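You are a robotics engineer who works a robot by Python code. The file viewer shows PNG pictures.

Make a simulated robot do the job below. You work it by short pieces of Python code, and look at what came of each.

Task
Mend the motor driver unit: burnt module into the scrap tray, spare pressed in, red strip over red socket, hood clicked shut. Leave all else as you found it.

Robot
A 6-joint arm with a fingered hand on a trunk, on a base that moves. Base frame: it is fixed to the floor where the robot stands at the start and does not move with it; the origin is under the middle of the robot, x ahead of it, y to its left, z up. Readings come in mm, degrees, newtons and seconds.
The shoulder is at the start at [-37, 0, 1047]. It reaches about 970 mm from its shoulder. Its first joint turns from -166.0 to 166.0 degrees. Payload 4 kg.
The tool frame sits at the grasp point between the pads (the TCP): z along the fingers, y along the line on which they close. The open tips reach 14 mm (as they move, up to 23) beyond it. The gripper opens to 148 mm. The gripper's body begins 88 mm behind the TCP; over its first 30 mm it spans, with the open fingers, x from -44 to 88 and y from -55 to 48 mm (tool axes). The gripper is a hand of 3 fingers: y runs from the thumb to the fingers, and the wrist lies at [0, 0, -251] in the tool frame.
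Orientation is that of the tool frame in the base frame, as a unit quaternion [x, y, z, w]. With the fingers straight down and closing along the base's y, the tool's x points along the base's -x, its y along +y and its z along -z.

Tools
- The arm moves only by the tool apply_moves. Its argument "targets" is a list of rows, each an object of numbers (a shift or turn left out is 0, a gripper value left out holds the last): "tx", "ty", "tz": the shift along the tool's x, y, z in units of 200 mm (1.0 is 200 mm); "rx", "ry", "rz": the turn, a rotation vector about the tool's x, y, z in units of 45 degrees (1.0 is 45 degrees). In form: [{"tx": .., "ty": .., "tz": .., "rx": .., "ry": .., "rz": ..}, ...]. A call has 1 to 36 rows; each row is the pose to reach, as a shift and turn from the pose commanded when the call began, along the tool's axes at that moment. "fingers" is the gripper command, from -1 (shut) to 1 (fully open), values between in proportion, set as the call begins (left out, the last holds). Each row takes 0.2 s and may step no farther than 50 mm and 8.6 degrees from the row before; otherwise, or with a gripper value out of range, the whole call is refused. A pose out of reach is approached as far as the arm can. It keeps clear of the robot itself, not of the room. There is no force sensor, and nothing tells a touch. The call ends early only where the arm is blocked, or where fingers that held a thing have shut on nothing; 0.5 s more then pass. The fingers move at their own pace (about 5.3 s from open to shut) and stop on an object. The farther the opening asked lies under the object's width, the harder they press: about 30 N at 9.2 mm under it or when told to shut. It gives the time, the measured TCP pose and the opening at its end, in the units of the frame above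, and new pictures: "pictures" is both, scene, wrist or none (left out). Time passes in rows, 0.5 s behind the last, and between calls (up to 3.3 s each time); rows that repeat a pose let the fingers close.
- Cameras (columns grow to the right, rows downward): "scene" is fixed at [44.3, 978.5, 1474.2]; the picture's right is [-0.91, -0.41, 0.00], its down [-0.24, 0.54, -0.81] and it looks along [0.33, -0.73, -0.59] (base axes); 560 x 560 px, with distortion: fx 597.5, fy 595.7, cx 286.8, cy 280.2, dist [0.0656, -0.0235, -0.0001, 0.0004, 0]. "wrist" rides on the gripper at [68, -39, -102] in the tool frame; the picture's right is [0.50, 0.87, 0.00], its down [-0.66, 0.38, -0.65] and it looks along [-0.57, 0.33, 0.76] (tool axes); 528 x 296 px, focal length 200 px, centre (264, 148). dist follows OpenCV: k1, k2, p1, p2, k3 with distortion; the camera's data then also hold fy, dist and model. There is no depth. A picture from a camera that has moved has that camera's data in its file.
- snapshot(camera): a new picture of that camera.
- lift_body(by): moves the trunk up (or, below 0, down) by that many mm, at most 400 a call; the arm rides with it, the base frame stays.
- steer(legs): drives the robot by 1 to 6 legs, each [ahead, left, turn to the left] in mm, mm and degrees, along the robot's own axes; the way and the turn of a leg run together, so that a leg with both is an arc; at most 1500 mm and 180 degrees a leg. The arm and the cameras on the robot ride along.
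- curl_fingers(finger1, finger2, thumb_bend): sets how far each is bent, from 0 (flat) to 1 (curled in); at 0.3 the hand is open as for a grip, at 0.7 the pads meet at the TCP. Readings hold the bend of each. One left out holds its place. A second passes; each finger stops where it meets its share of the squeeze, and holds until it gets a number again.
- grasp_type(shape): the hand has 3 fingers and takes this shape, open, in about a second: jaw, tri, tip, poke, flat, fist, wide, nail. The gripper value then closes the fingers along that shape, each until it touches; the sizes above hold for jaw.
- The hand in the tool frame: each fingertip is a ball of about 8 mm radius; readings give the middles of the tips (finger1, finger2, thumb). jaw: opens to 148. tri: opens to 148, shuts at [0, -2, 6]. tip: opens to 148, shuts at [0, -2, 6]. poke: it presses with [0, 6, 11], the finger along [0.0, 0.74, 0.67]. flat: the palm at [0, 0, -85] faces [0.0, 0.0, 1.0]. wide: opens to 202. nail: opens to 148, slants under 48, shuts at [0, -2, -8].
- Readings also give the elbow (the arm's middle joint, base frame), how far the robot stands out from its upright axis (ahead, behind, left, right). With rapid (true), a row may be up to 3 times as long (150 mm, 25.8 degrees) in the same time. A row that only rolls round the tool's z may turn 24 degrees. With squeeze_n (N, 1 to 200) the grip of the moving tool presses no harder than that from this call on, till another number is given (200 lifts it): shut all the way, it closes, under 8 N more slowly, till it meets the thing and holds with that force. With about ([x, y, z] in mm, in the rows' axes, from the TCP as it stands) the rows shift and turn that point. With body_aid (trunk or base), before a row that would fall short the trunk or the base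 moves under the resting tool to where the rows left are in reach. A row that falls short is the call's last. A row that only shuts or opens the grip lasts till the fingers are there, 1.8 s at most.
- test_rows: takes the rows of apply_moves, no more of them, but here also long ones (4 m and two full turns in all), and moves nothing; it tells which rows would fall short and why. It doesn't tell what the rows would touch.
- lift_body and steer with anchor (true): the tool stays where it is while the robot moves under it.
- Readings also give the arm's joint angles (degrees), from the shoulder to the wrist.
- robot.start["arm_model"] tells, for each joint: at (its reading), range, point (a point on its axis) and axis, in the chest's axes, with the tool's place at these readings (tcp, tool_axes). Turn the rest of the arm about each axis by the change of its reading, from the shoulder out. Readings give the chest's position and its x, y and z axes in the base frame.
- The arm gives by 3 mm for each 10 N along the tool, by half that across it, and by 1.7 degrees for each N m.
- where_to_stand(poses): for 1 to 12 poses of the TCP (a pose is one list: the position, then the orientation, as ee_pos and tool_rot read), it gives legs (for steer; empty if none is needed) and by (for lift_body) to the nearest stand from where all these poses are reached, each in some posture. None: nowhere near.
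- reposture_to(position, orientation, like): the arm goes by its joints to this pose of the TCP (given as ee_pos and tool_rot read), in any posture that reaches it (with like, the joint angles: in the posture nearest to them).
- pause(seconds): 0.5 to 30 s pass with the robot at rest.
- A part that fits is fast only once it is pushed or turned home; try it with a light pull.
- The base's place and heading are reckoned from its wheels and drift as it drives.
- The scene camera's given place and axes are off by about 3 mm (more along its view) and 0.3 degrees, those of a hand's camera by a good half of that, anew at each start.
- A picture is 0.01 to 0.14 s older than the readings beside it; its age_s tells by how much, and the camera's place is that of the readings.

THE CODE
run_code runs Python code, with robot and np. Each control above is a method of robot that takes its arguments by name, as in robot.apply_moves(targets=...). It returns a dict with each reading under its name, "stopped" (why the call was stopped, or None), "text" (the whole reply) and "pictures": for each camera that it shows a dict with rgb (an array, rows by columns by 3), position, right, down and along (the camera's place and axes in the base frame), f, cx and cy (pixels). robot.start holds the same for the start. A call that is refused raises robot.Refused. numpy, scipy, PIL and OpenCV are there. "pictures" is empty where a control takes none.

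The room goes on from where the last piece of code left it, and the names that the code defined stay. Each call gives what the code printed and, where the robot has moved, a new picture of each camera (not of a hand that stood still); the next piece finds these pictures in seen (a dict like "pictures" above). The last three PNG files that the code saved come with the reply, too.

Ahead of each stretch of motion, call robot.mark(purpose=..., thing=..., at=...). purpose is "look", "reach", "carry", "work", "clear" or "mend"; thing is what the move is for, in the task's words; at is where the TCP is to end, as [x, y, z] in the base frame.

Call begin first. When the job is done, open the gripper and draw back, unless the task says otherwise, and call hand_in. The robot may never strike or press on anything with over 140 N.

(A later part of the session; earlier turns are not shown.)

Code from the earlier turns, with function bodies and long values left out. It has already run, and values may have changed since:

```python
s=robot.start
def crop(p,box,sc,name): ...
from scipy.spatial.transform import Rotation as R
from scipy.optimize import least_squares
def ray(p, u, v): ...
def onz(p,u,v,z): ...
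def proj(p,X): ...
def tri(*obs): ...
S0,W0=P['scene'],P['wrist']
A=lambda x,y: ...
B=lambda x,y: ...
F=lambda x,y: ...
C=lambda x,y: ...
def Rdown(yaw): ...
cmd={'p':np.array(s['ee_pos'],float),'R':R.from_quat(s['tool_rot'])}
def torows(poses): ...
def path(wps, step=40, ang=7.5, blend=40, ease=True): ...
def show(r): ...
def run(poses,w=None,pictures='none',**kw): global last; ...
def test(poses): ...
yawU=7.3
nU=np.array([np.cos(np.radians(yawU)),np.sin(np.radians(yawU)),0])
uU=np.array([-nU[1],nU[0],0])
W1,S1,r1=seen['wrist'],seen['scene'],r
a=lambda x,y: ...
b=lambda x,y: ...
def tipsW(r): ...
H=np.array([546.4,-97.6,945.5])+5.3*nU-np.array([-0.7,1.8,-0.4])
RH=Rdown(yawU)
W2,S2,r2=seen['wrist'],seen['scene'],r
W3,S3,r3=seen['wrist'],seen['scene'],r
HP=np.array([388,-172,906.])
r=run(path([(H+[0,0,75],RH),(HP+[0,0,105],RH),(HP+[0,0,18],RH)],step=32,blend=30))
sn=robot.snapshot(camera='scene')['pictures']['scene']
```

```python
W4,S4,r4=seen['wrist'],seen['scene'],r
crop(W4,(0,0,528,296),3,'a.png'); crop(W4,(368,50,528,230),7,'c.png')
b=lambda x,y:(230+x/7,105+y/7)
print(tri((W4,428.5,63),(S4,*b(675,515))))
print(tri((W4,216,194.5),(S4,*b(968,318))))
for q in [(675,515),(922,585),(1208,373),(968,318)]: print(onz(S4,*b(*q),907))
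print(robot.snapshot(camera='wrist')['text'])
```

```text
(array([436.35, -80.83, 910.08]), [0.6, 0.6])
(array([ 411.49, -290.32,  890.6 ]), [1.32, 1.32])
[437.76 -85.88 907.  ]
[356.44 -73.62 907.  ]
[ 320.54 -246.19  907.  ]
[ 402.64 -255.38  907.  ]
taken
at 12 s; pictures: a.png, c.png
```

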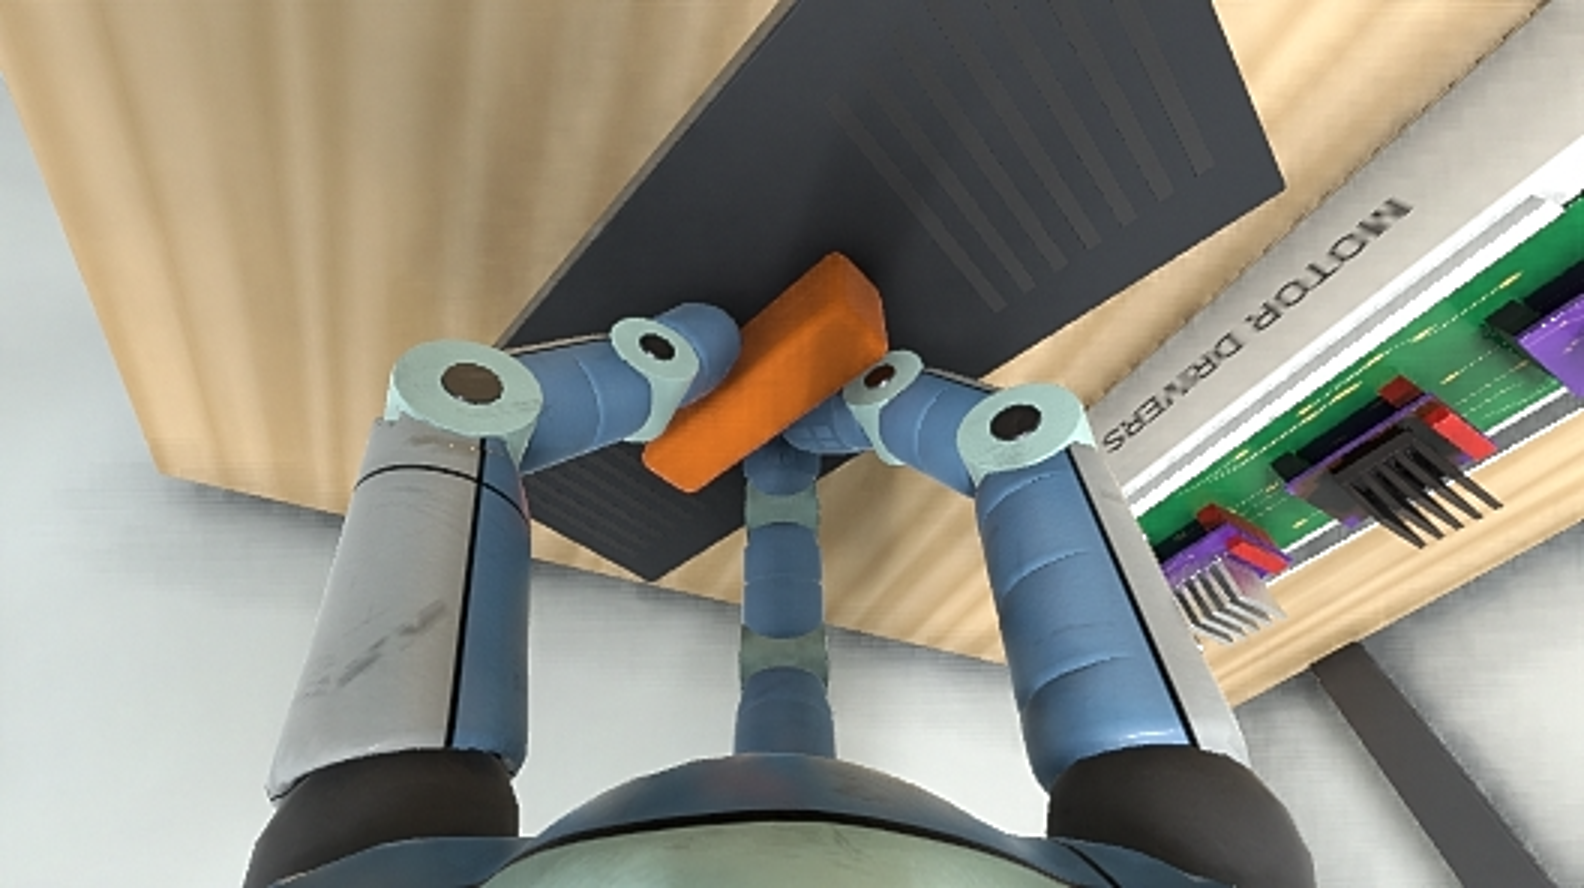

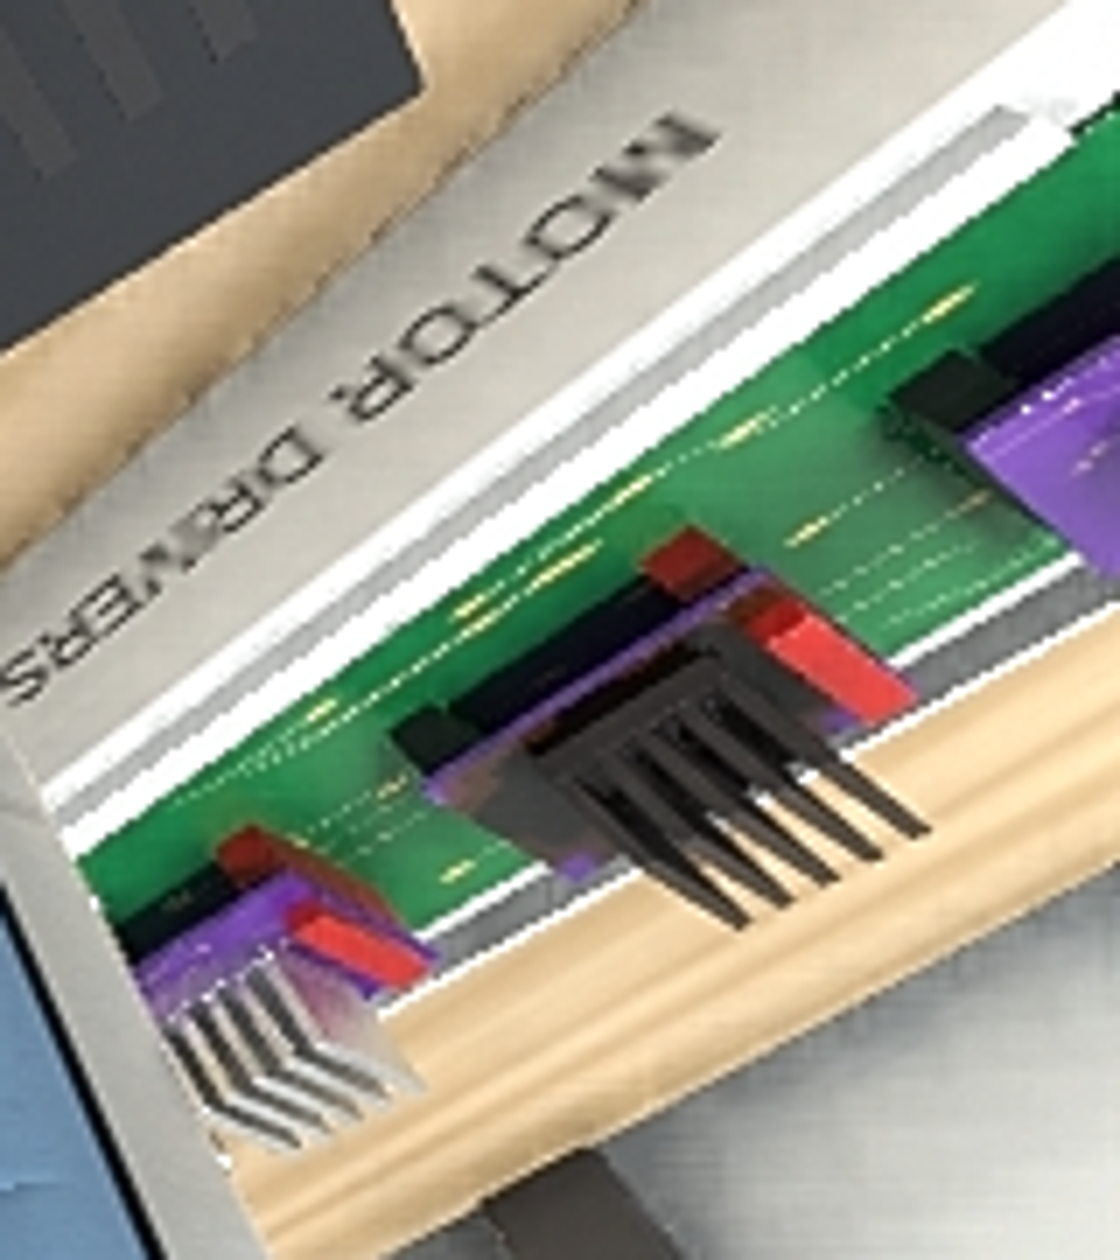

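```python
r=run([(HP+[0,0,z],RH) for z in (12,7,3,0.5,-0.5)],pictures='both')
W5,S5=r['pictures']['wrist'],r['pictures']['scene']
crop(S5,(300,130,420,225),8,'b.png')
c=lambda x,y:(368+x/7,50+y/7); a=lambda x,y:(240+x/12,145+y/12)
print('fin far +u',tri((W4,*c(932,828)),(S4,*a(422,222))))
print('fin far -u',tri((W4,*c(738,930)),(S4,*a(456,174))))
print('socket near',tri((W4,*c(693,522)),(S4,*a(538,395))))
```

```text
t 13.2 stopped None pos [387.1, -171.3, 906.9] err [-0.9  0.7  1.4] roterr [ 0.1  -0.24 -0.08] w 16.3
  tips [[-0.3, 7.3, 0.0], [-9.0, 1.9, 5.6], [-0.1, -20.0, 4.8]] bend [0.73, 0.69, 0.63] joints [23.4, 14.3, 0.0, 110.9, 5.9, 45.3, -34.4]
fin far +u (array([556.21, -85.9 , 919.17]), [1.11, 1.11])
fin far -u (array([ 558.82, -105.82,  919.45]), [1.07, 1.07])
socket near (array([530.21, -80.39, 891.15]), [0.82, 0.82])
at 13 s; pictures: scene, wrist, b.png
```

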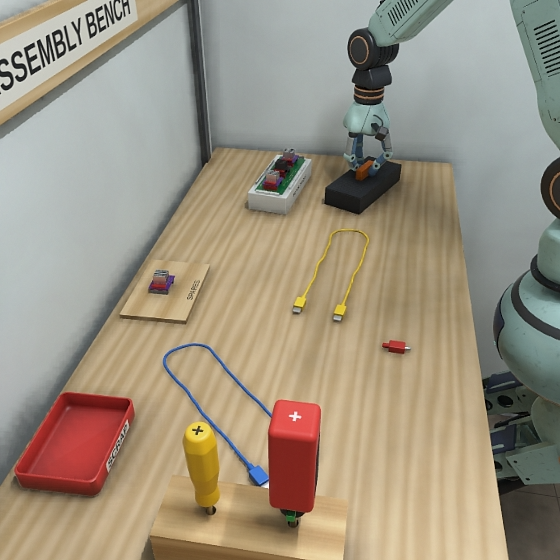

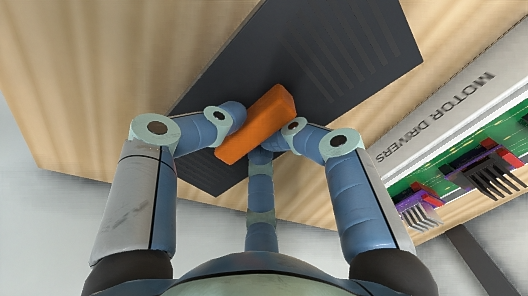

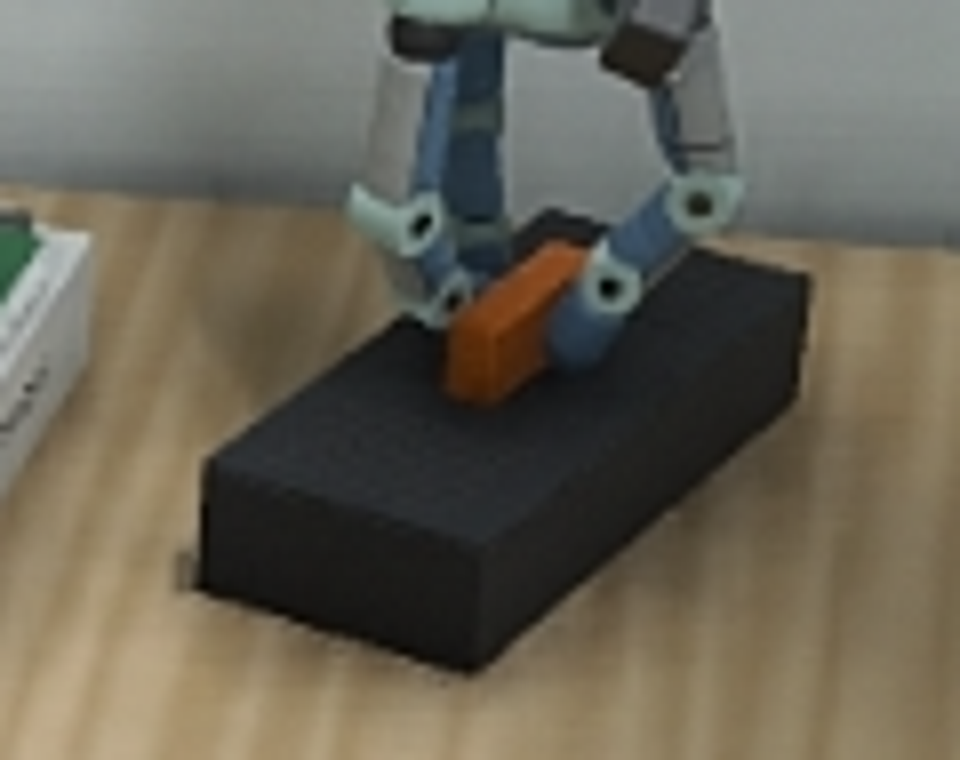

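```python
robot.mark(purpose='clear',thing='hood',at=(HP+[4,0,45]).tolist())
r=run([(HP+[0,0,-0.5],RH),(HP+[0,0,-0.5],RH),(HP+[1.5,0,-0.5],RH),(HP+[3,0,0],RH),(HP+[4,0,1],RH)],w=46)
M0=np.array([546.4,-97.6,950.])-4*nU
robot.mark(purpose='reach',thing='burnt module',at=[float(M0[0]),float(M0[1]),919])
r=run(path([(HP+[4,0,70],RH),(M0+[0,0,32],RH),(M0,RH)],step=32,blend=30))
```

```text
t 15.6 stopped None pos [391.5, -172.2, 908.5] err [-0.5 -0.2  1.5] roterr [ 0.1  -0.24 -0.08] w 45.7
  tips [[26.5, 16.2, 6.0], [-26.6, 14.6, 5.5], [0.0, -31.6, 6.1]] bend [0.58, 0.57, 0.58] joints [23.2, 14.5, 0.0, 110.2, 5.9, 45.9, -34.2]
t 18.0 stopped None pos [543.6, -97.2, 948.8] err [ 1.17  0.91 -1.2 ] roterr [ 0.1  -0.24 -0.08] w 45.7
  tips [[26.5, 16.2, 6.0], [-26.6, 14.6, 5.5], [0.0, -31.6, 6.1]] bend [0.58, 0.57, 0.58] joints [10.1, 28.0, 0.0, 77.8, 2.2, 64.0, -18.1]
at 18 s; pictures: scene, wrist
```

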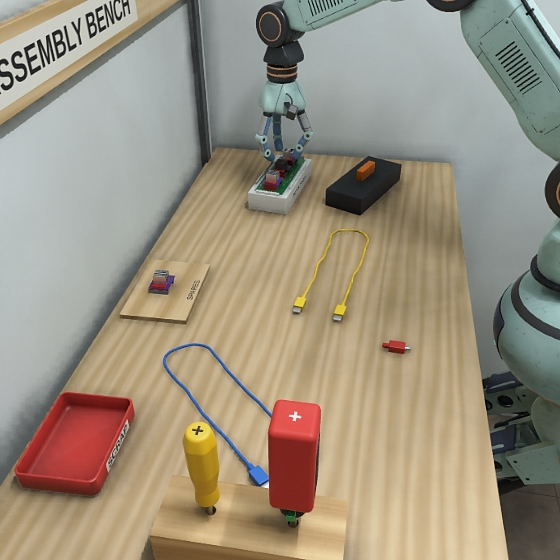

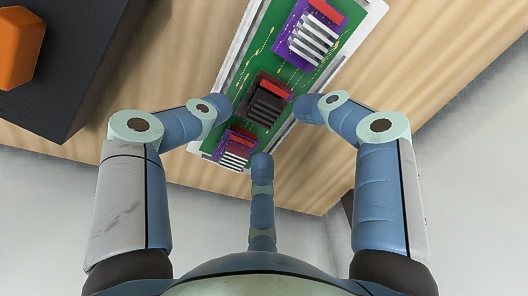

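```python
def avg(cam,n=6):
    ps=[robot.snapshot(camera=cam)['pictures'][cam] for i in range(n)]
    p=dict(ps[0]); p['rgb']=np.mean([q['rgb'].astype(float) for q in ps],0).round().astype(np.uint8)
    p['cmd']=(cmd['p'].copy(),cmd['R']); p['r']=last
    return p
W6,S6=avg('wrist'),avg('scene')
np.set_printoptions(precision=4)
for W,rr in [(W0,s),(W1,r1),(W2,r2),(W3,r3),(W4,r4),(W6,last)]:
    Q=R.from_quat(rr['tool_rot']); print(Q.inv().apply(W['position']-np.array(rr['ee_pos'])),Q.inv().apply(W['along']),Q.inv().apply(W['right']))
np.set_printoptions(precision=2)
def gam(p,g=0.7): return (255*(p['rgb']/255.)**g).astype(np.uint8)
crop(gam(W6),(230,60,310,140),14,'a.png'); crop(W6,(260,0,360,80),12,'b.png'); crop(W6,(180,0,400,190),6,'c.png')
```

```text
[  66.7753  -37.5665 -102.1   ] [-0.5676  0.3276  0.7554] [ 0.4994  0.8664 -0.0005]
[  67.0184  -36.7522 -100.8832] [-0.5648  0.3257  0.7583] [0.5009 0.8654 0.0015]
[  68.5601  -38.5704 -101.4893] [-0.5664  0.3242  0.7578] [0.5002 0.8659 0.0034]
[  68.8389  -37.436  -102.1037] [-0.5651  0.3231  0.7591] [0.4998 0.8661 0.0035]
[  68.0813  -38.8476 -102.2066] [-0.5686  0.3255  0.7555] [0.4999 0.8661 0.003 ]
[  68.1863  -37.2049 -101.8839] [-0.5659  0.3238  0.7582] [0.4997 0.8662 0.0031]
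at 18 s; pictures: a.png, b.png, c.png
```

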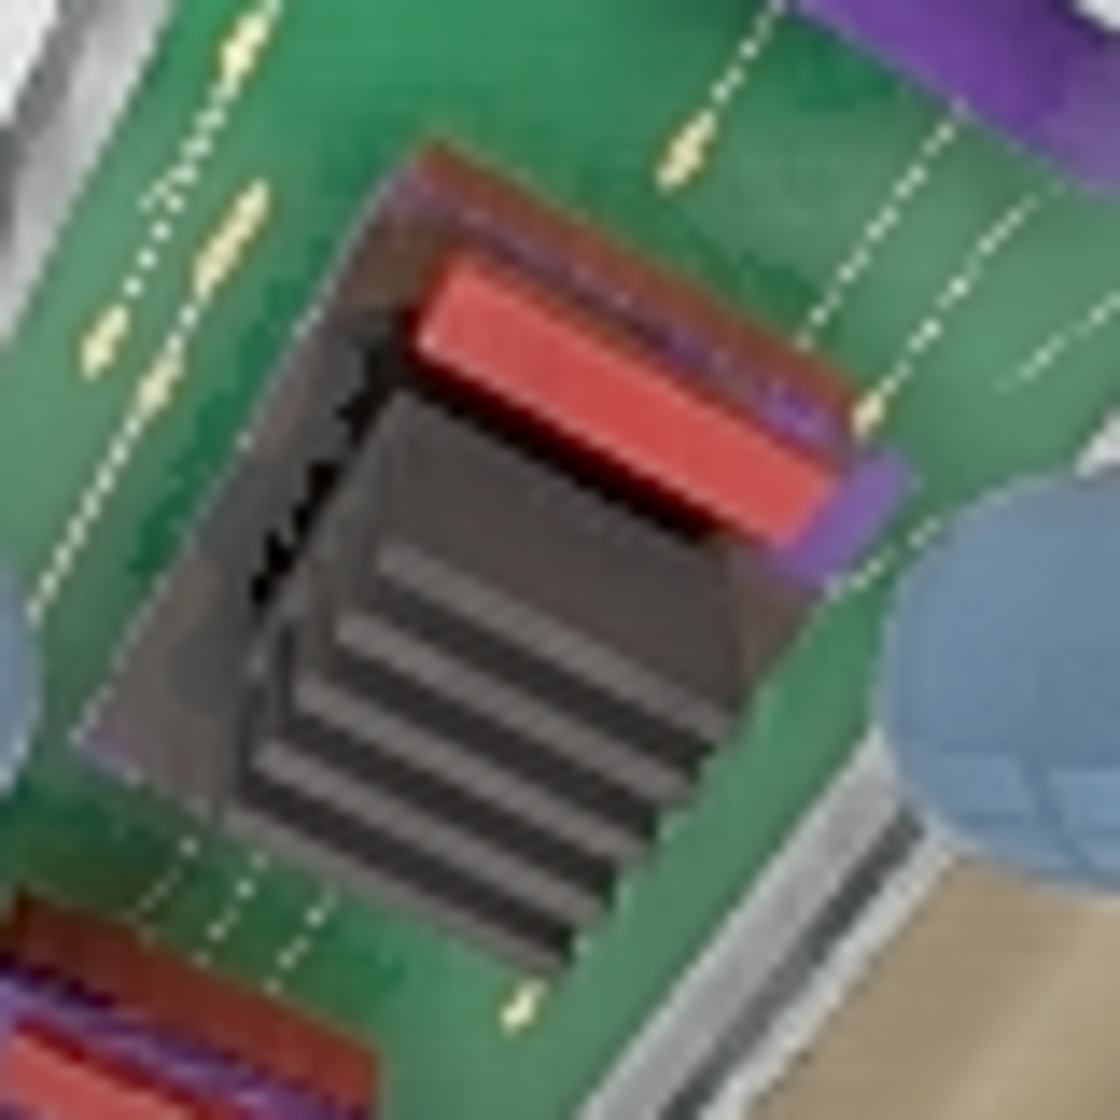

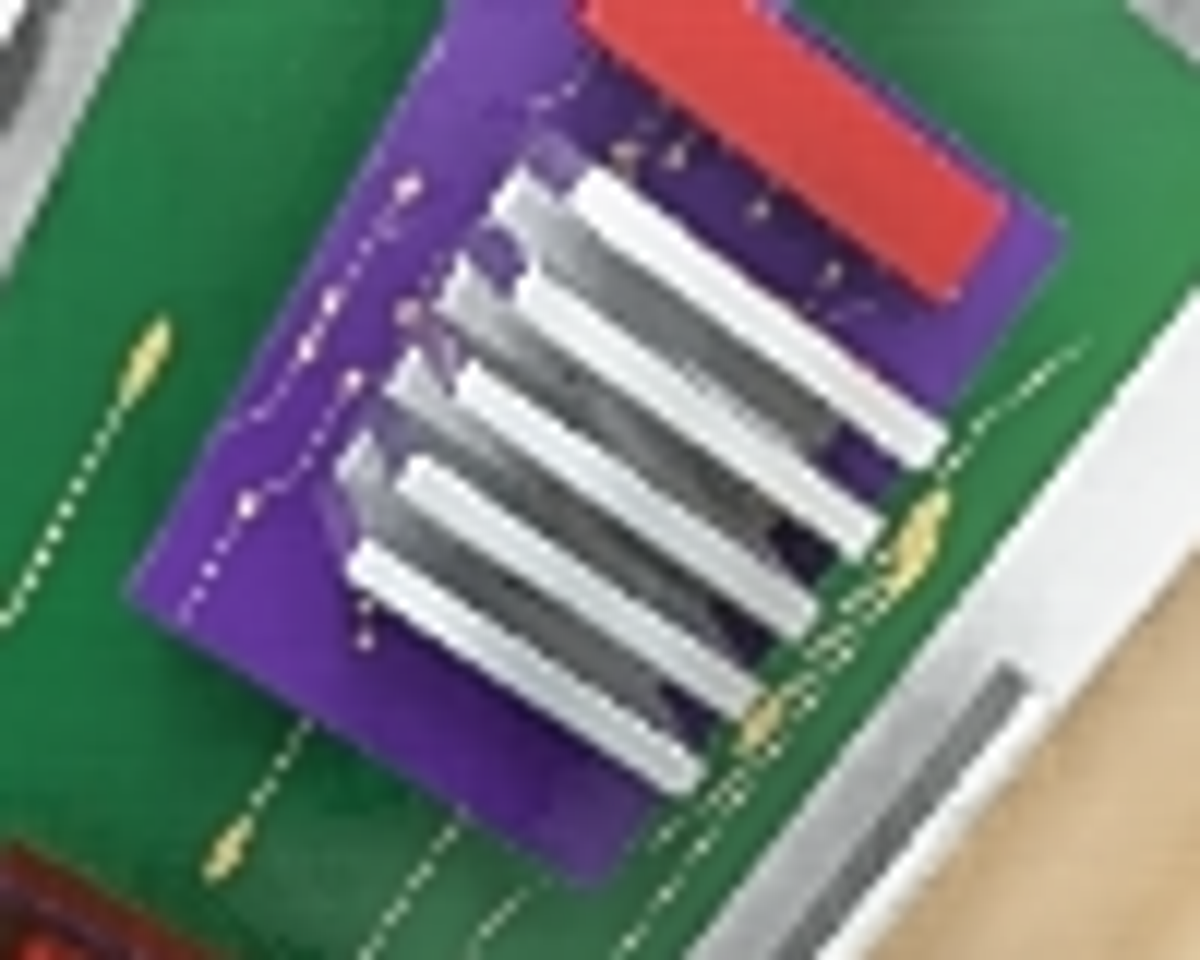

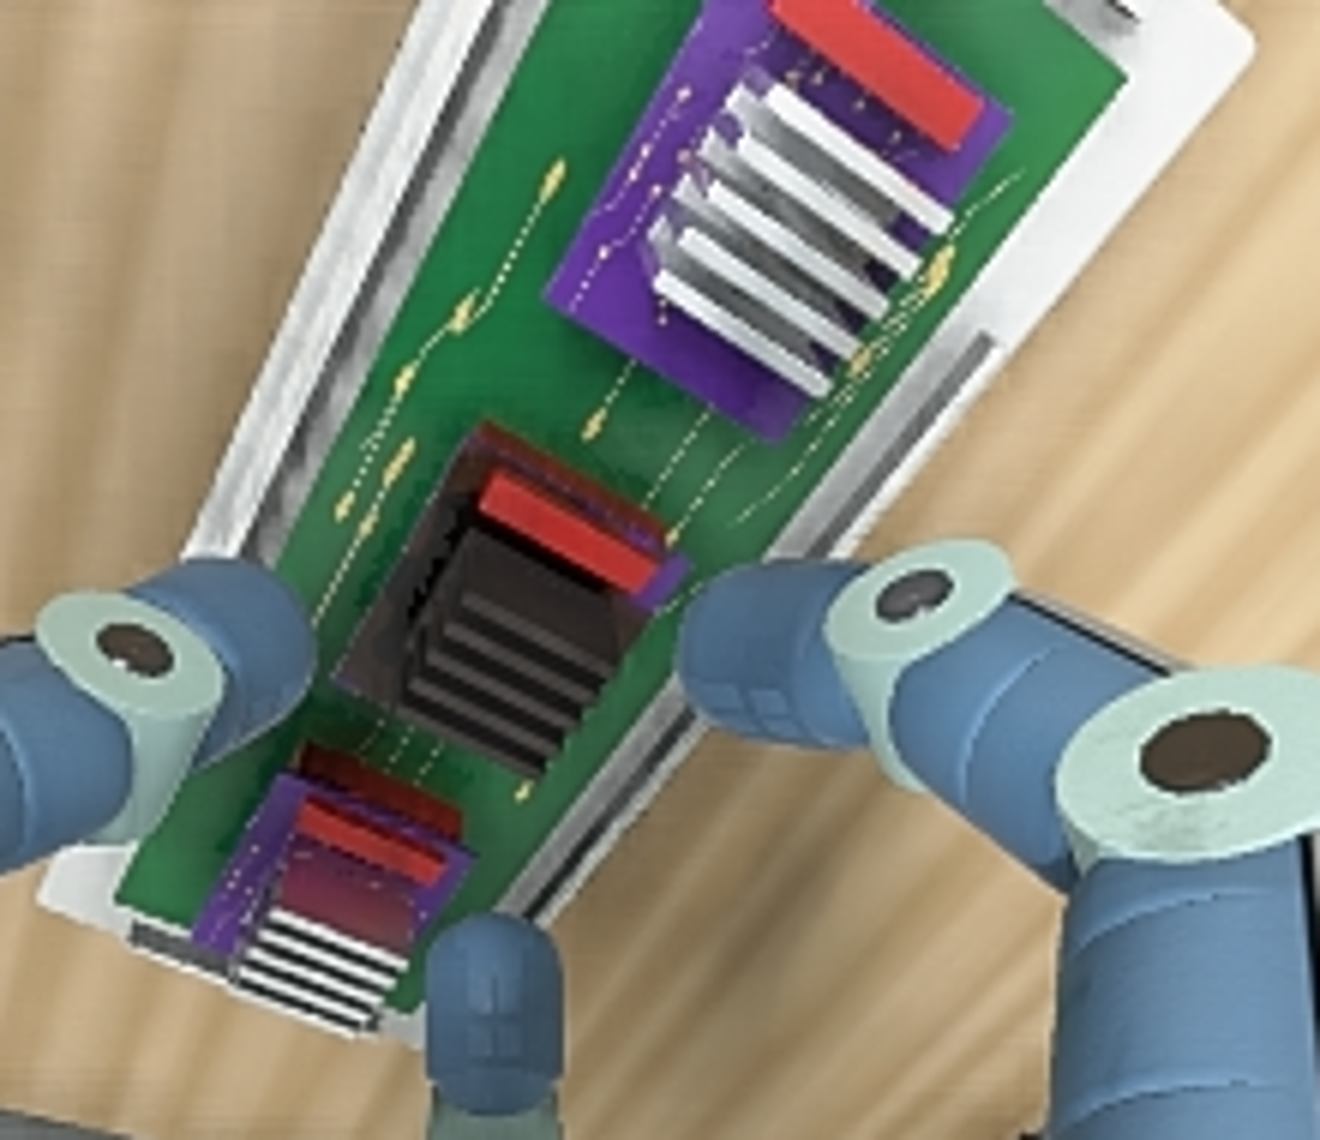

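```python
U0=np.array([546.4,-97.6,0])
def U(X): X=np.array(X)-U0; return np.array([X@nU,X@uU,X[2]])
def Uw(n,u,z): return U0+n*nU+u*uU+[0,0,z]
a=lambda x,y:(230+x/14,60+y/14); c=lambda x,y:(368+x/7,50+y/7); b=lambda x,y:(260+x/12,y/12); d=lambda x,y:(180+x/6,y/6)
for n,o in [('fin far+u',[(W6,*a(738,718)),(W4,*c(934,827))]),('fin far-u',[(W6,*a(552,982)),(W4,*c(736,932))]),
 ('pcb near -u',[(W6,*a(72,745)),(W4,*c(424,795))]),('pcb far +u',[(W6,*a(915,475)),(W4,*c(915,690))]),
 ('strip far -u',[(W6,*a(778,552)),(W4,*c(868,728))]),('strip near -u',[(W6,*a(412,342)),(W4,*c(762,643))]),
 ('sock near',[(W6,*a(432,140)),(W4,*c(693,522))]),
 ('nb pcb near -u',[(W6,*b(122,595)),(W4,*c(962,452))]),
 ('nb2 fin far+u',[(W6,*d(410,960)),(W4,*c(428,1085))]),
 ('nb2 sock near',[(W6,*d(305,741)),(W4,*c(252,822))]),
 ]:
    X,e=tri(*o); print(n,U(X),e)
for z in (919,920,921):
    print(z,[U(onz(W6,*a(*q),z))[:2] for q in [(385,542),(738,718),(552,982),(222,822)]],[U(onz(W6,*b(*q),z))[:2] for q in [(592,162),(950,432),(685,797),(343,570)]])
print([U(onz(W6,*d(*q),890))[:2] for q in [(1260,45),(35,900)]])
print([U(onz(W6,*b(*q),900))[:2] for q in [(122,595),(595,893),(1072,228)]])
```

```text
fin far+u [  9.58  10.2  921.23] [0.1, 0.1]
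fin far-u [ 10.07  -9.88 921.06] [0.34, 0.34]
pcb near -u [-17.22 -19.94 903.12] [0.19, 0.19]
pcb far +u [ 16.82  19.59 902.88] [0.22, 0.22]
strip far -u [ 11.09  13.71 907.34] [0.03, 0.03]
strip near -u [-12.42  14.01 906.5 ] [0.15, 0.15]
sock near [-14.14  19.01 890.53] [0.35, 0.35]
nb pcb near -u [-17.3   37.68 903.14] [0.12, 0.12]
nb2 fin far+u [ 10.69 -47.93 920.41] [0.08, 0.08]
nb2 sock near [-14.27 -39.22 890.91] [0.13, 0.13]
919 [array([-10.84,   8.68]), array([10.47,  9.08]), array([ 10.74, -10.74]), array([-10.56, -10.52])] [array([-10.63,  67.63]), array([11.43, 67.6 ]), array([11.5 , 47.57]), array([-10.74,  47.7 ])]
920 [array([-11.06,   9.13]), array([10.09,  9.54]), array([ 10.35, -10.14]), array([-10.79,  -9.92])] [array([-10.85,  67.64]), array([11.04, 67.61]), array([11.11, 47.73]), array([-10.96,  47.86])]
921 [array([-11.29,   9.59]), array([9.7 , 9.99]), array([ 9.97, -9.53]), array([-11.01,  -9.31])] [array([-11.08,  67.65]), array([10.64, 67.62]), array([10.72, 47.89]), array([-11.19,  48.02])]
[array([40.02, 96.53]), array([-42.07, -95.01])]
[array([-16.85,  37.14]), array([17.9 , 37.07]), array([17.65, 77.86])]
at 18 s; pictures: none, as the robot has not moved
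```

```python
CAM=np.array([67.9,-38.2,-101.9])
def tcp_est(W): return W['position']-R.from_quat(W['r']['tool_rot']).apply(CAM)
off=tcp_est(W6)-cmd['p']; print(off)
G=Uw(-0.4-3.5,0,921.3)-off
r=run([(G+[0,0,z],RH) for z in (22,13,6,2,0)],w=34)
W7=avg('wrist',3); crop(gam(W7),(204,80,324,200),9,'a.png')
print(U(tcp_est(W7)))
```

```text
[ 2.12  1.32 -1.21]
t 19.2 stopped None pos [541.2, -98.0, 924.4] err [0.79 1.41 1.89] roterr [ 0.26 -0.23 -0.08] w 33.9
  tips [[20.9, 12.0, 4.8], [-19.9, 11.8, 6.8], [-0.6, -25.5, 6.1]] bend [0.61, 0.61, 0.61] joints [10.3, 29.2, 0.0, 80.1, 2.3, 60.4, -18.5]
[ -6.22  -0.82 922.7 ]
at 19 s; pictures: scene, wrist, a.png
```

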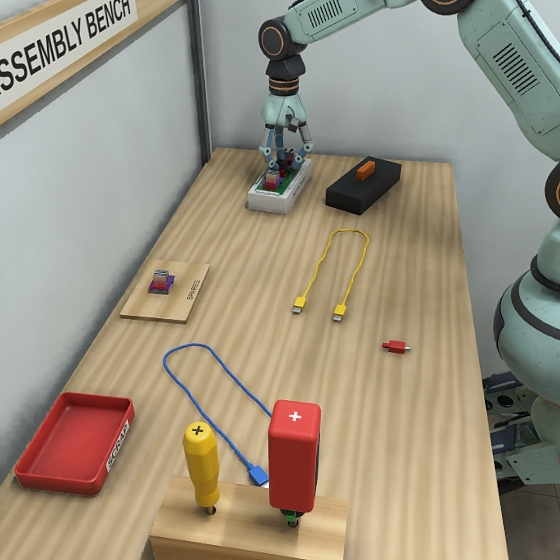

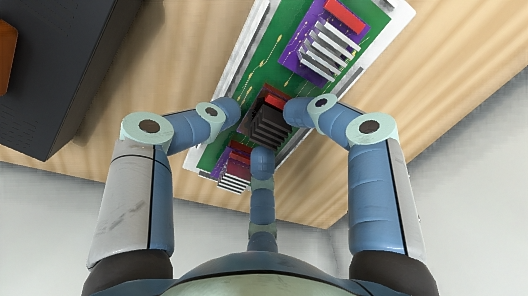

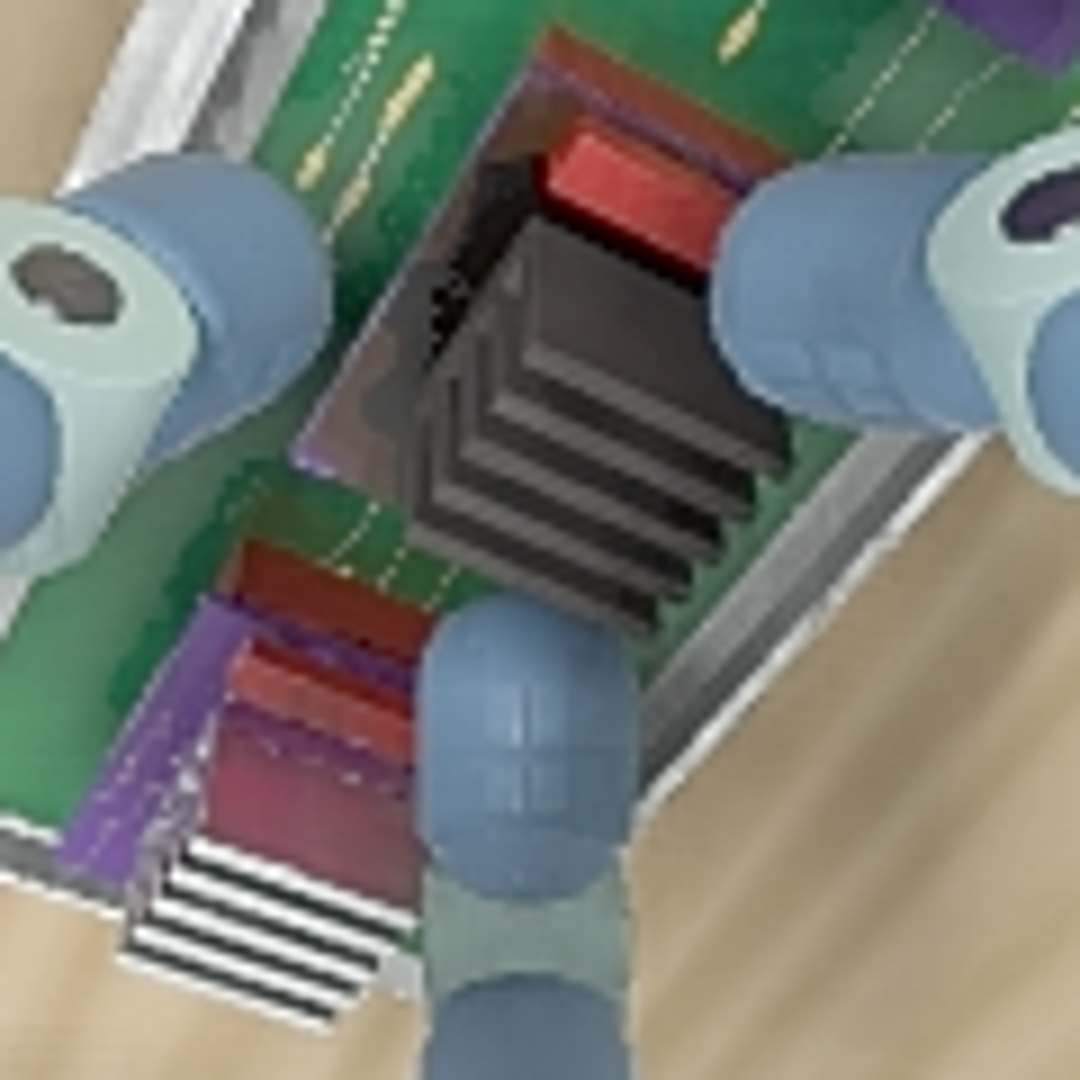

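```python
al=np.array([-0.5668,0.3255,0.7569]); al/=np.linalg.norm(al); rt=np.array([0.4999,0.8661,0.002]); rt-=al*(rt@al); rt/=np.linalg.norm(rt)
# hand frame h: (tool y, tool x, -tool z) = (n,u,up) when aligned with the unit
sw=lambda v:np.array([v[1],v[0],-v[2]])
CH=dict(position=sw(CAM),right=sw(rt),along=sw(al),down=sw(np.cross(al,rt)),f=200.2,cx=264.,cy=148.)
def pose_fit(pts,uv,x0=(0,0,0,0,0,0),free=(0,1,2,5),cam=CH):
    pts=np.array(pts,float);uv=np.array(uv,float);x0=np.array(x0,float);free=list(free)
    def f(y):
        x=x0.copy();x[free]=y
        return (proj(cam,R.from_rotvec(np.radians(x[3:])).apply(pts)+x[:3])-uv).ravel()
    o=least_squares(f,x0[free]);x=x0.copy();x[free]=o.x
    return x,np.sqrt(np.mean(o.fun**2))
e=lambda x,y:(204+x/9,80+y/9)
pts=[(-11,10,0),(11,10,0),(11,-10,0),(-11,-10,0),(-17,-20,-18),(-11,-68,0),(11,-68,0),(-11,-48,0),(17,38,-18),(-17,-78,-18),(-14,19,-30)]
uv=[e(533,342),e(793,463),e(648,637),e(408,530),e(290,462),e(117,955),e(330,1030),e(192,838),e(1060,78),e(52,862),e(553,22)]
print(pose_fit(pts,uv)); print(pose_fit(pts,uv,free=range(6)))
crop(W7,(260,0,420,110),8,'b.png')
print([U(onz(W7,*q,921))[:2] for q in uv[:4]])
```

```text
(array([ 5.08,  0.24, -3.51,  0.  ,  0.  ,  0.22]), np.float64(0.5303297598279982))
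(array([ 5.5 ,  0.05, -4.09, -0.37,  1.21, -0.11]), np.float64(0.4545734891213277))
[array([-12.3 ,  10.03]), array([ 8.69, 10.46]), array([ 8.52, -8.61]), array([-12.28,  -8.44])]
at 19 s; pictures: b.png
```

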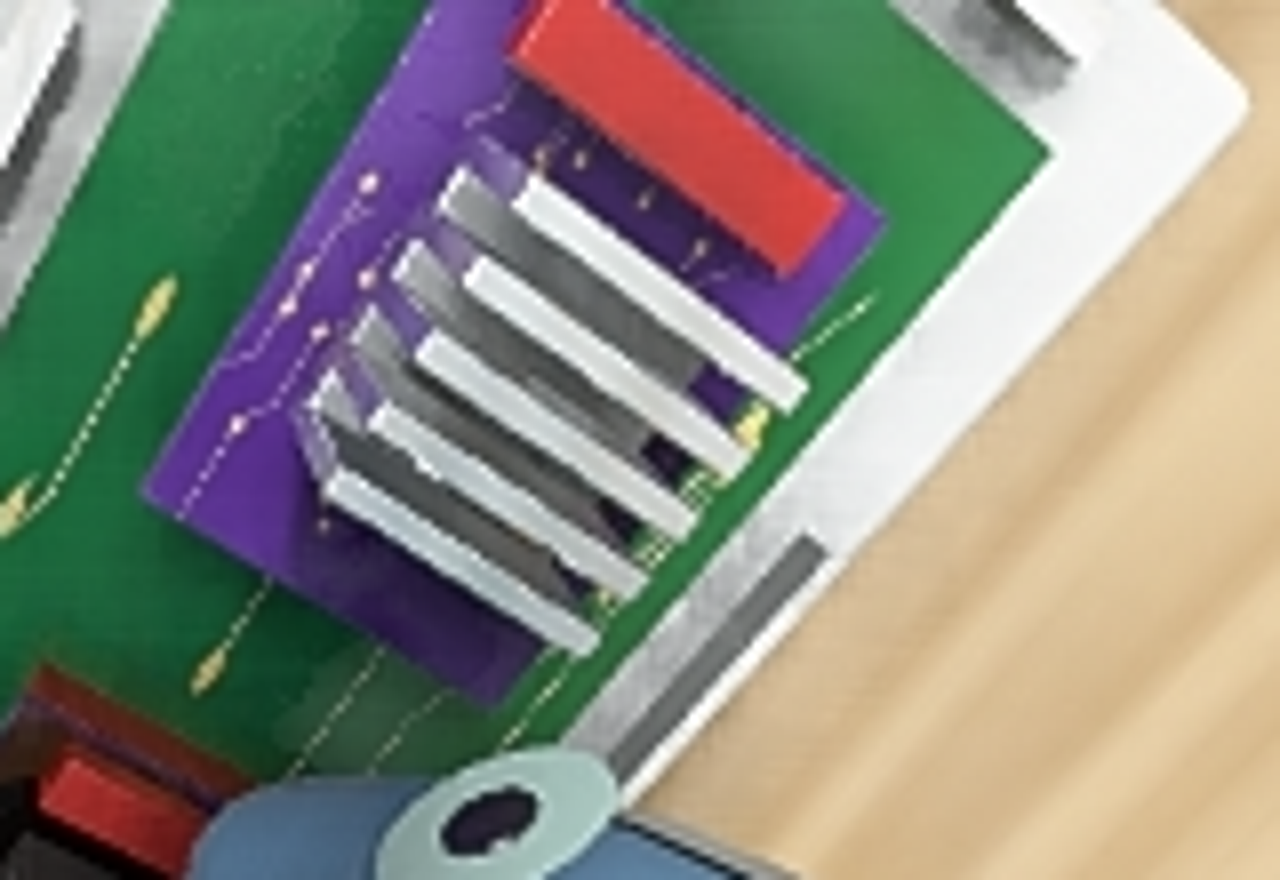

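```python
G=G+1.0*nU+[0,0,-2.5]
r=run([(G,RH)])
r=run([(G,RH)]*2,w=0,squeeze_n=25)
W8=avg('wrist',3); crop(gam(W8),(204,80,324,200),9,'a.png')
print(U(tcp_est(W8)),U(G))
```

```text
t 19.9 stopped None pos [542.3, -98.9, 924.4] err [0.9  0.39 4.39] roterr [ 0.33 -0.14 -0.08] w 33.7
  tips [[19.9, 10.5, 5.2], [-19.9, 11.8, 6.8], [-0.6, -25.5, 6.1]] bend [0.62, 0.61, 0.61] joints [10.4, 29.3, 0.0, 80.1, 2.6, 60.3, -18.7]
t 21.4 stopped None pos [541.5, -98.7, 921.7] err [0.1  0.59 1.69] roterr [ 0.25 -0.07 -0.08] w 17.0
  tips [[15.2, 7.9, 3.7], [-14.0, 7.1, 4.4], [0.6, -11.3, 5.1]] bend [0.66, 0.67, 0.67] joints [10.4, 29.3, 0.0, 80.2, 2.6, 60.2, -18.6]
[ -6.     0.04 922.18] [ -5.17  -1.04 920.01]
at 21 s; pictures: scene, wrist, a.png
```

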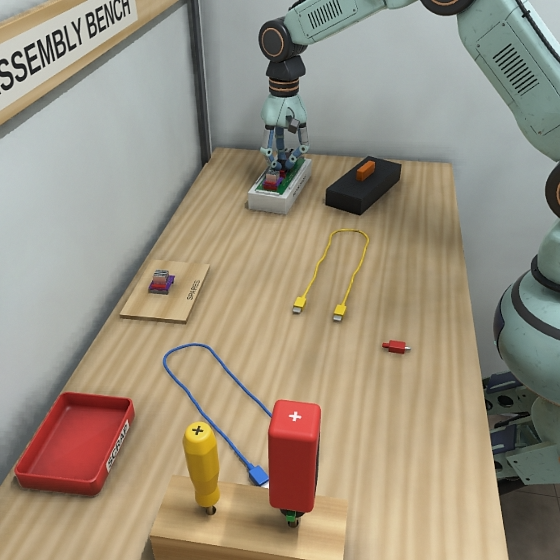

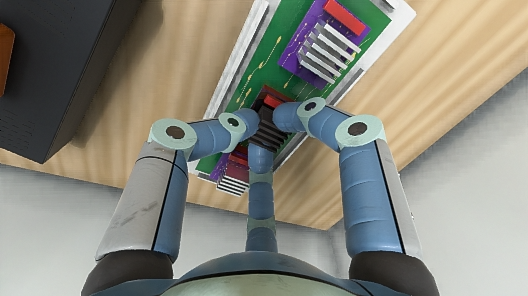

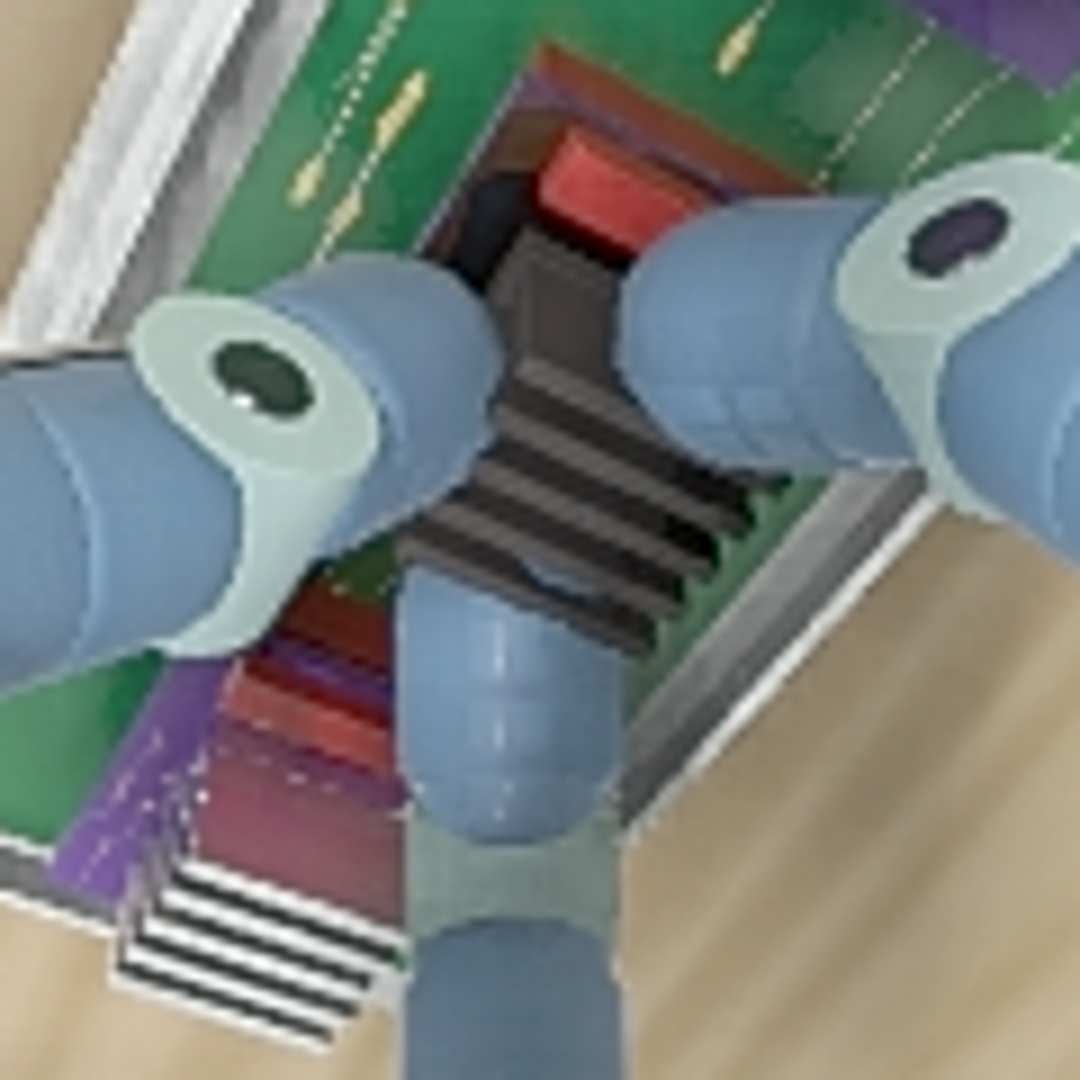

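```python
robot.mark(purpose='work',thing='burnt module',at=(G+[0,0,30]).tolist())
r=run([(G+[0,0,z],RH) for z in (3,6,9,12,16,20,25,30)])
W9,S9=avg('wrist',3),avg('scene',3); crop(gam(W9),(204,60,324,180),9,'a.png'); crop(S9,(235,125,325,220),10,'b.png')
```

```text
t 23.3 stopped None pos [540.8, -99.4, 949.8] err [-0.6  -0.11 -0.21] roterr [ 0.09 -0.08 -0.17] w 17.1
  tips [[15.2, 7.9, 3.7], [-14.0, 7.1, 4.4], [0.4, -10.4, 4.4]] bend [0.66, 0.67, 0.67] joints [10.4, 27.7, 0.0, 78.2, 2.2, 63.9, -18.4]
at 23 s; pictures: scene, wrist, a.png, b.png
```

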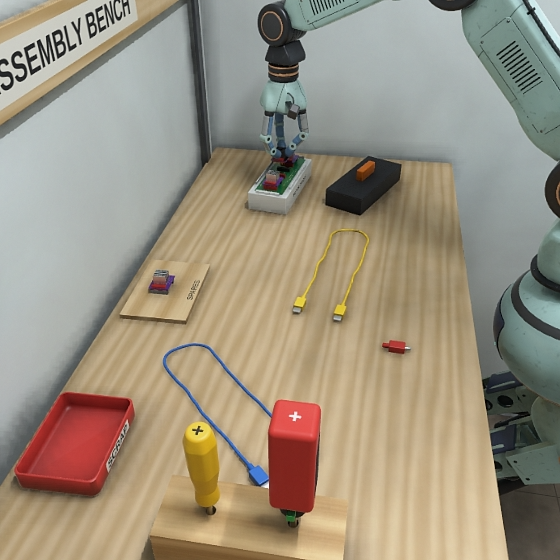

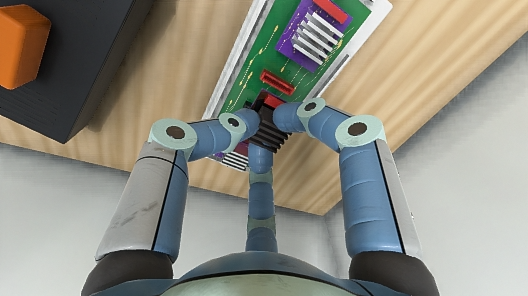

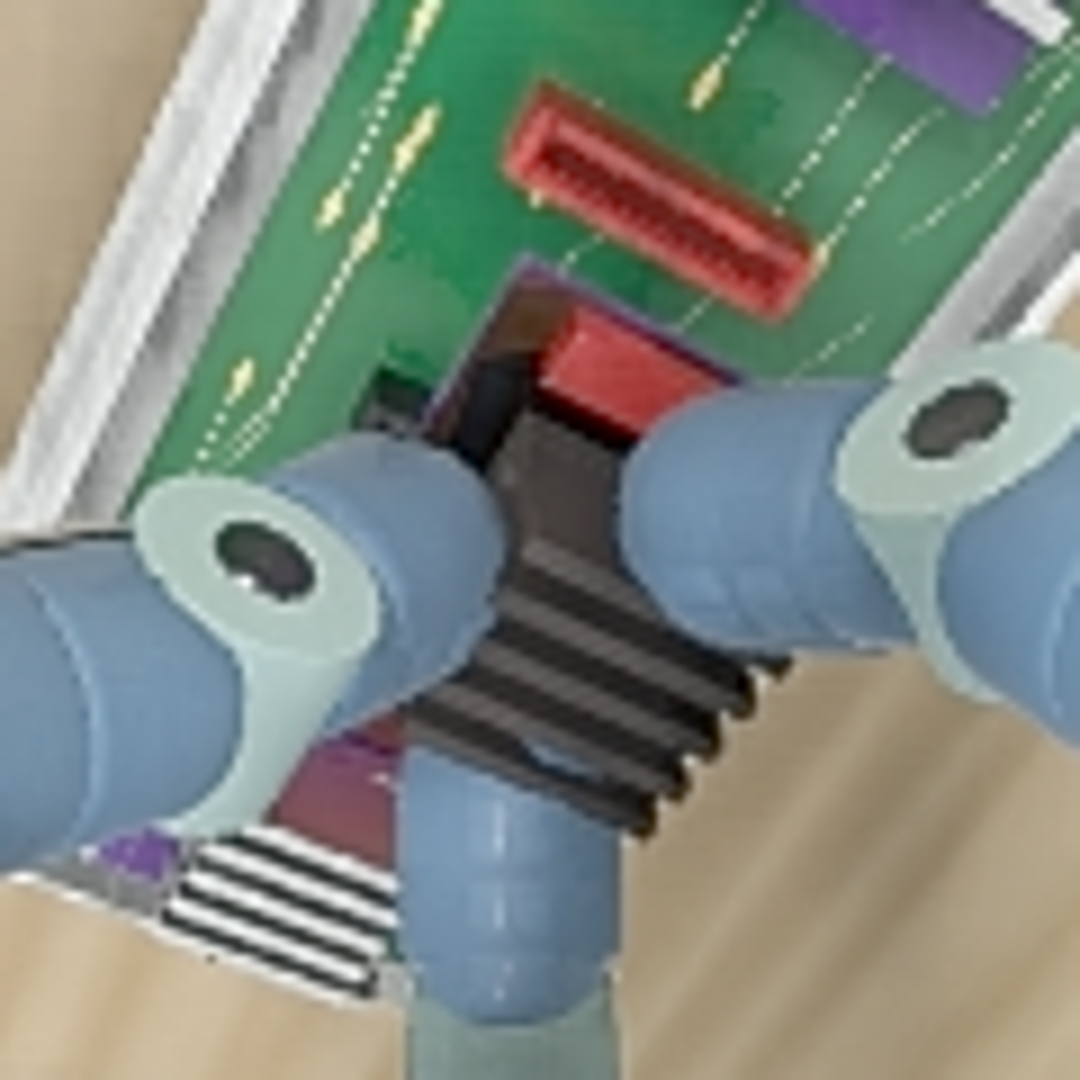

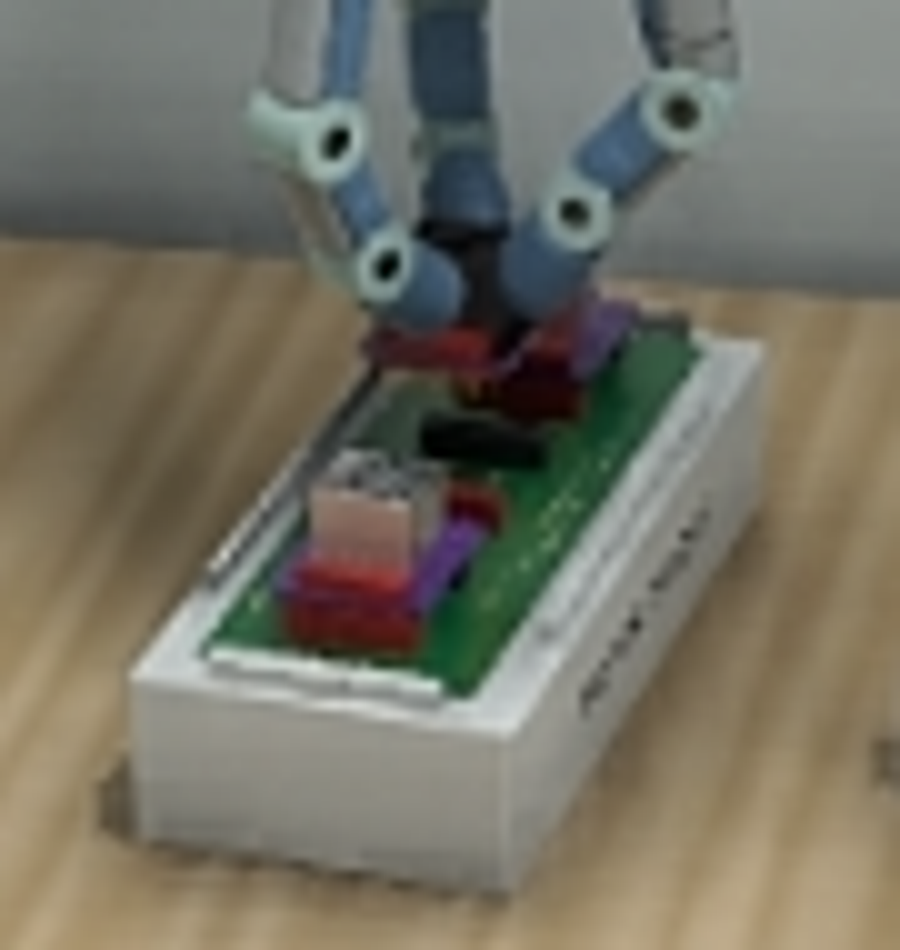

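```python
def lean(Q,head,ang):
    a=np.radians(head); return R.from_rotvec(np.radians(ang)*np.array([np.sin(a),-np.cos(a),0]))*Q
for tilt in (15,20,25,30):
    QT=lean(Rdown(45),45,tilt); T=np.array([487,612,890.])
    ps=path([(G+[0,0,70],RH),([500,300,1000],Rdown(28)),(T+[-15,-15,75],QT),(T,QT)])
    print(tilt,len(ps),T+QT.apply([0,0,-251])); test(ps)
# wall plane through the table's far edge
p0=np.array([792,-235.,850]); p1=np.array([535,721.,850]); wn=np.cross(p1-p0,[0,0,1]); wn/=np.linalg.norm(wn)
for q in [(0,125),(187,2),(0,25)]:
    o,dd=ray(S0,*q); print(o+dd*((p0-o)@wn)/(dd@wn))
for z in (900,915):
  print([onz(S0,*F(*q),z) for q in [(432,1188),(872,1250),(527,1275),(733,1305)]])
crop(S9,(0,380,150,510),7,'b.png')
```

```text
15 23 [ 441.06  566.06 1132.45]
would fall short: row 20, 21, 22, 23 (row 20: the arm is stretched; short by 20.0 mm and 1.0 degrees; no clear posture reaches the last pose from here; it does with the base 71.0 mm ahead and 71.0 to the left; it does with the tool turned by [29.0, -1.0, 5.0] degrees about the base axes; with body_aid the robot looks for a place from which the rows are in reach)
fingertips at the last pose, as now bent (base frame): [[484.0, 629.0, 889.0], [504.0, 608.0, 888.0], [482.0, 607.0, 884.0]]
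20 23 [ 426.3   551.3  1125.86]
every row is in reach
fingertips at the last pose, as now bent (base frame): [[484.0, 630.0, 890.0], [504.0, 609.0, 888.0], [483.0, 607.0, 883.0]]
25 23 [ 411.99  536.99 1117.48]
every row is in reach
fingertips at the last pose, as now bent (base frame): [[484.0, 630.0, 890.0], [504.0, 609.0, 889.0], [483.0, 607.0, 883.0]]
30 23 [ 398.26  523.26 1107.37]
every row is in reach
fingertips at the last pose, as now bent (base frame): [[484.0, 630.0, 891.0], [504.0, 609.0, 890.0], [484.0, 608.0, 882.0]]
[ 584.64  536.34 1222.39]
[ 760.68 -118.5  1209.34]
[ 597.42  488.83 1311.73]
[array([331.31, 655.08, 900.  ]), array([141.87, 603.22, 900.  ]), array([270.83, 674.78, 900.  ]), array([185.85, 651.38, 900.  ])]
[array([323.81, 663.53, 915.  ]), array([139.32, 613.03, 915.  ]), array([264.91, 682.71, 915.  ]), array([182.15, 659.92, 915.  ])]
at 23 s; pictures: scene, wrist, b.png
```

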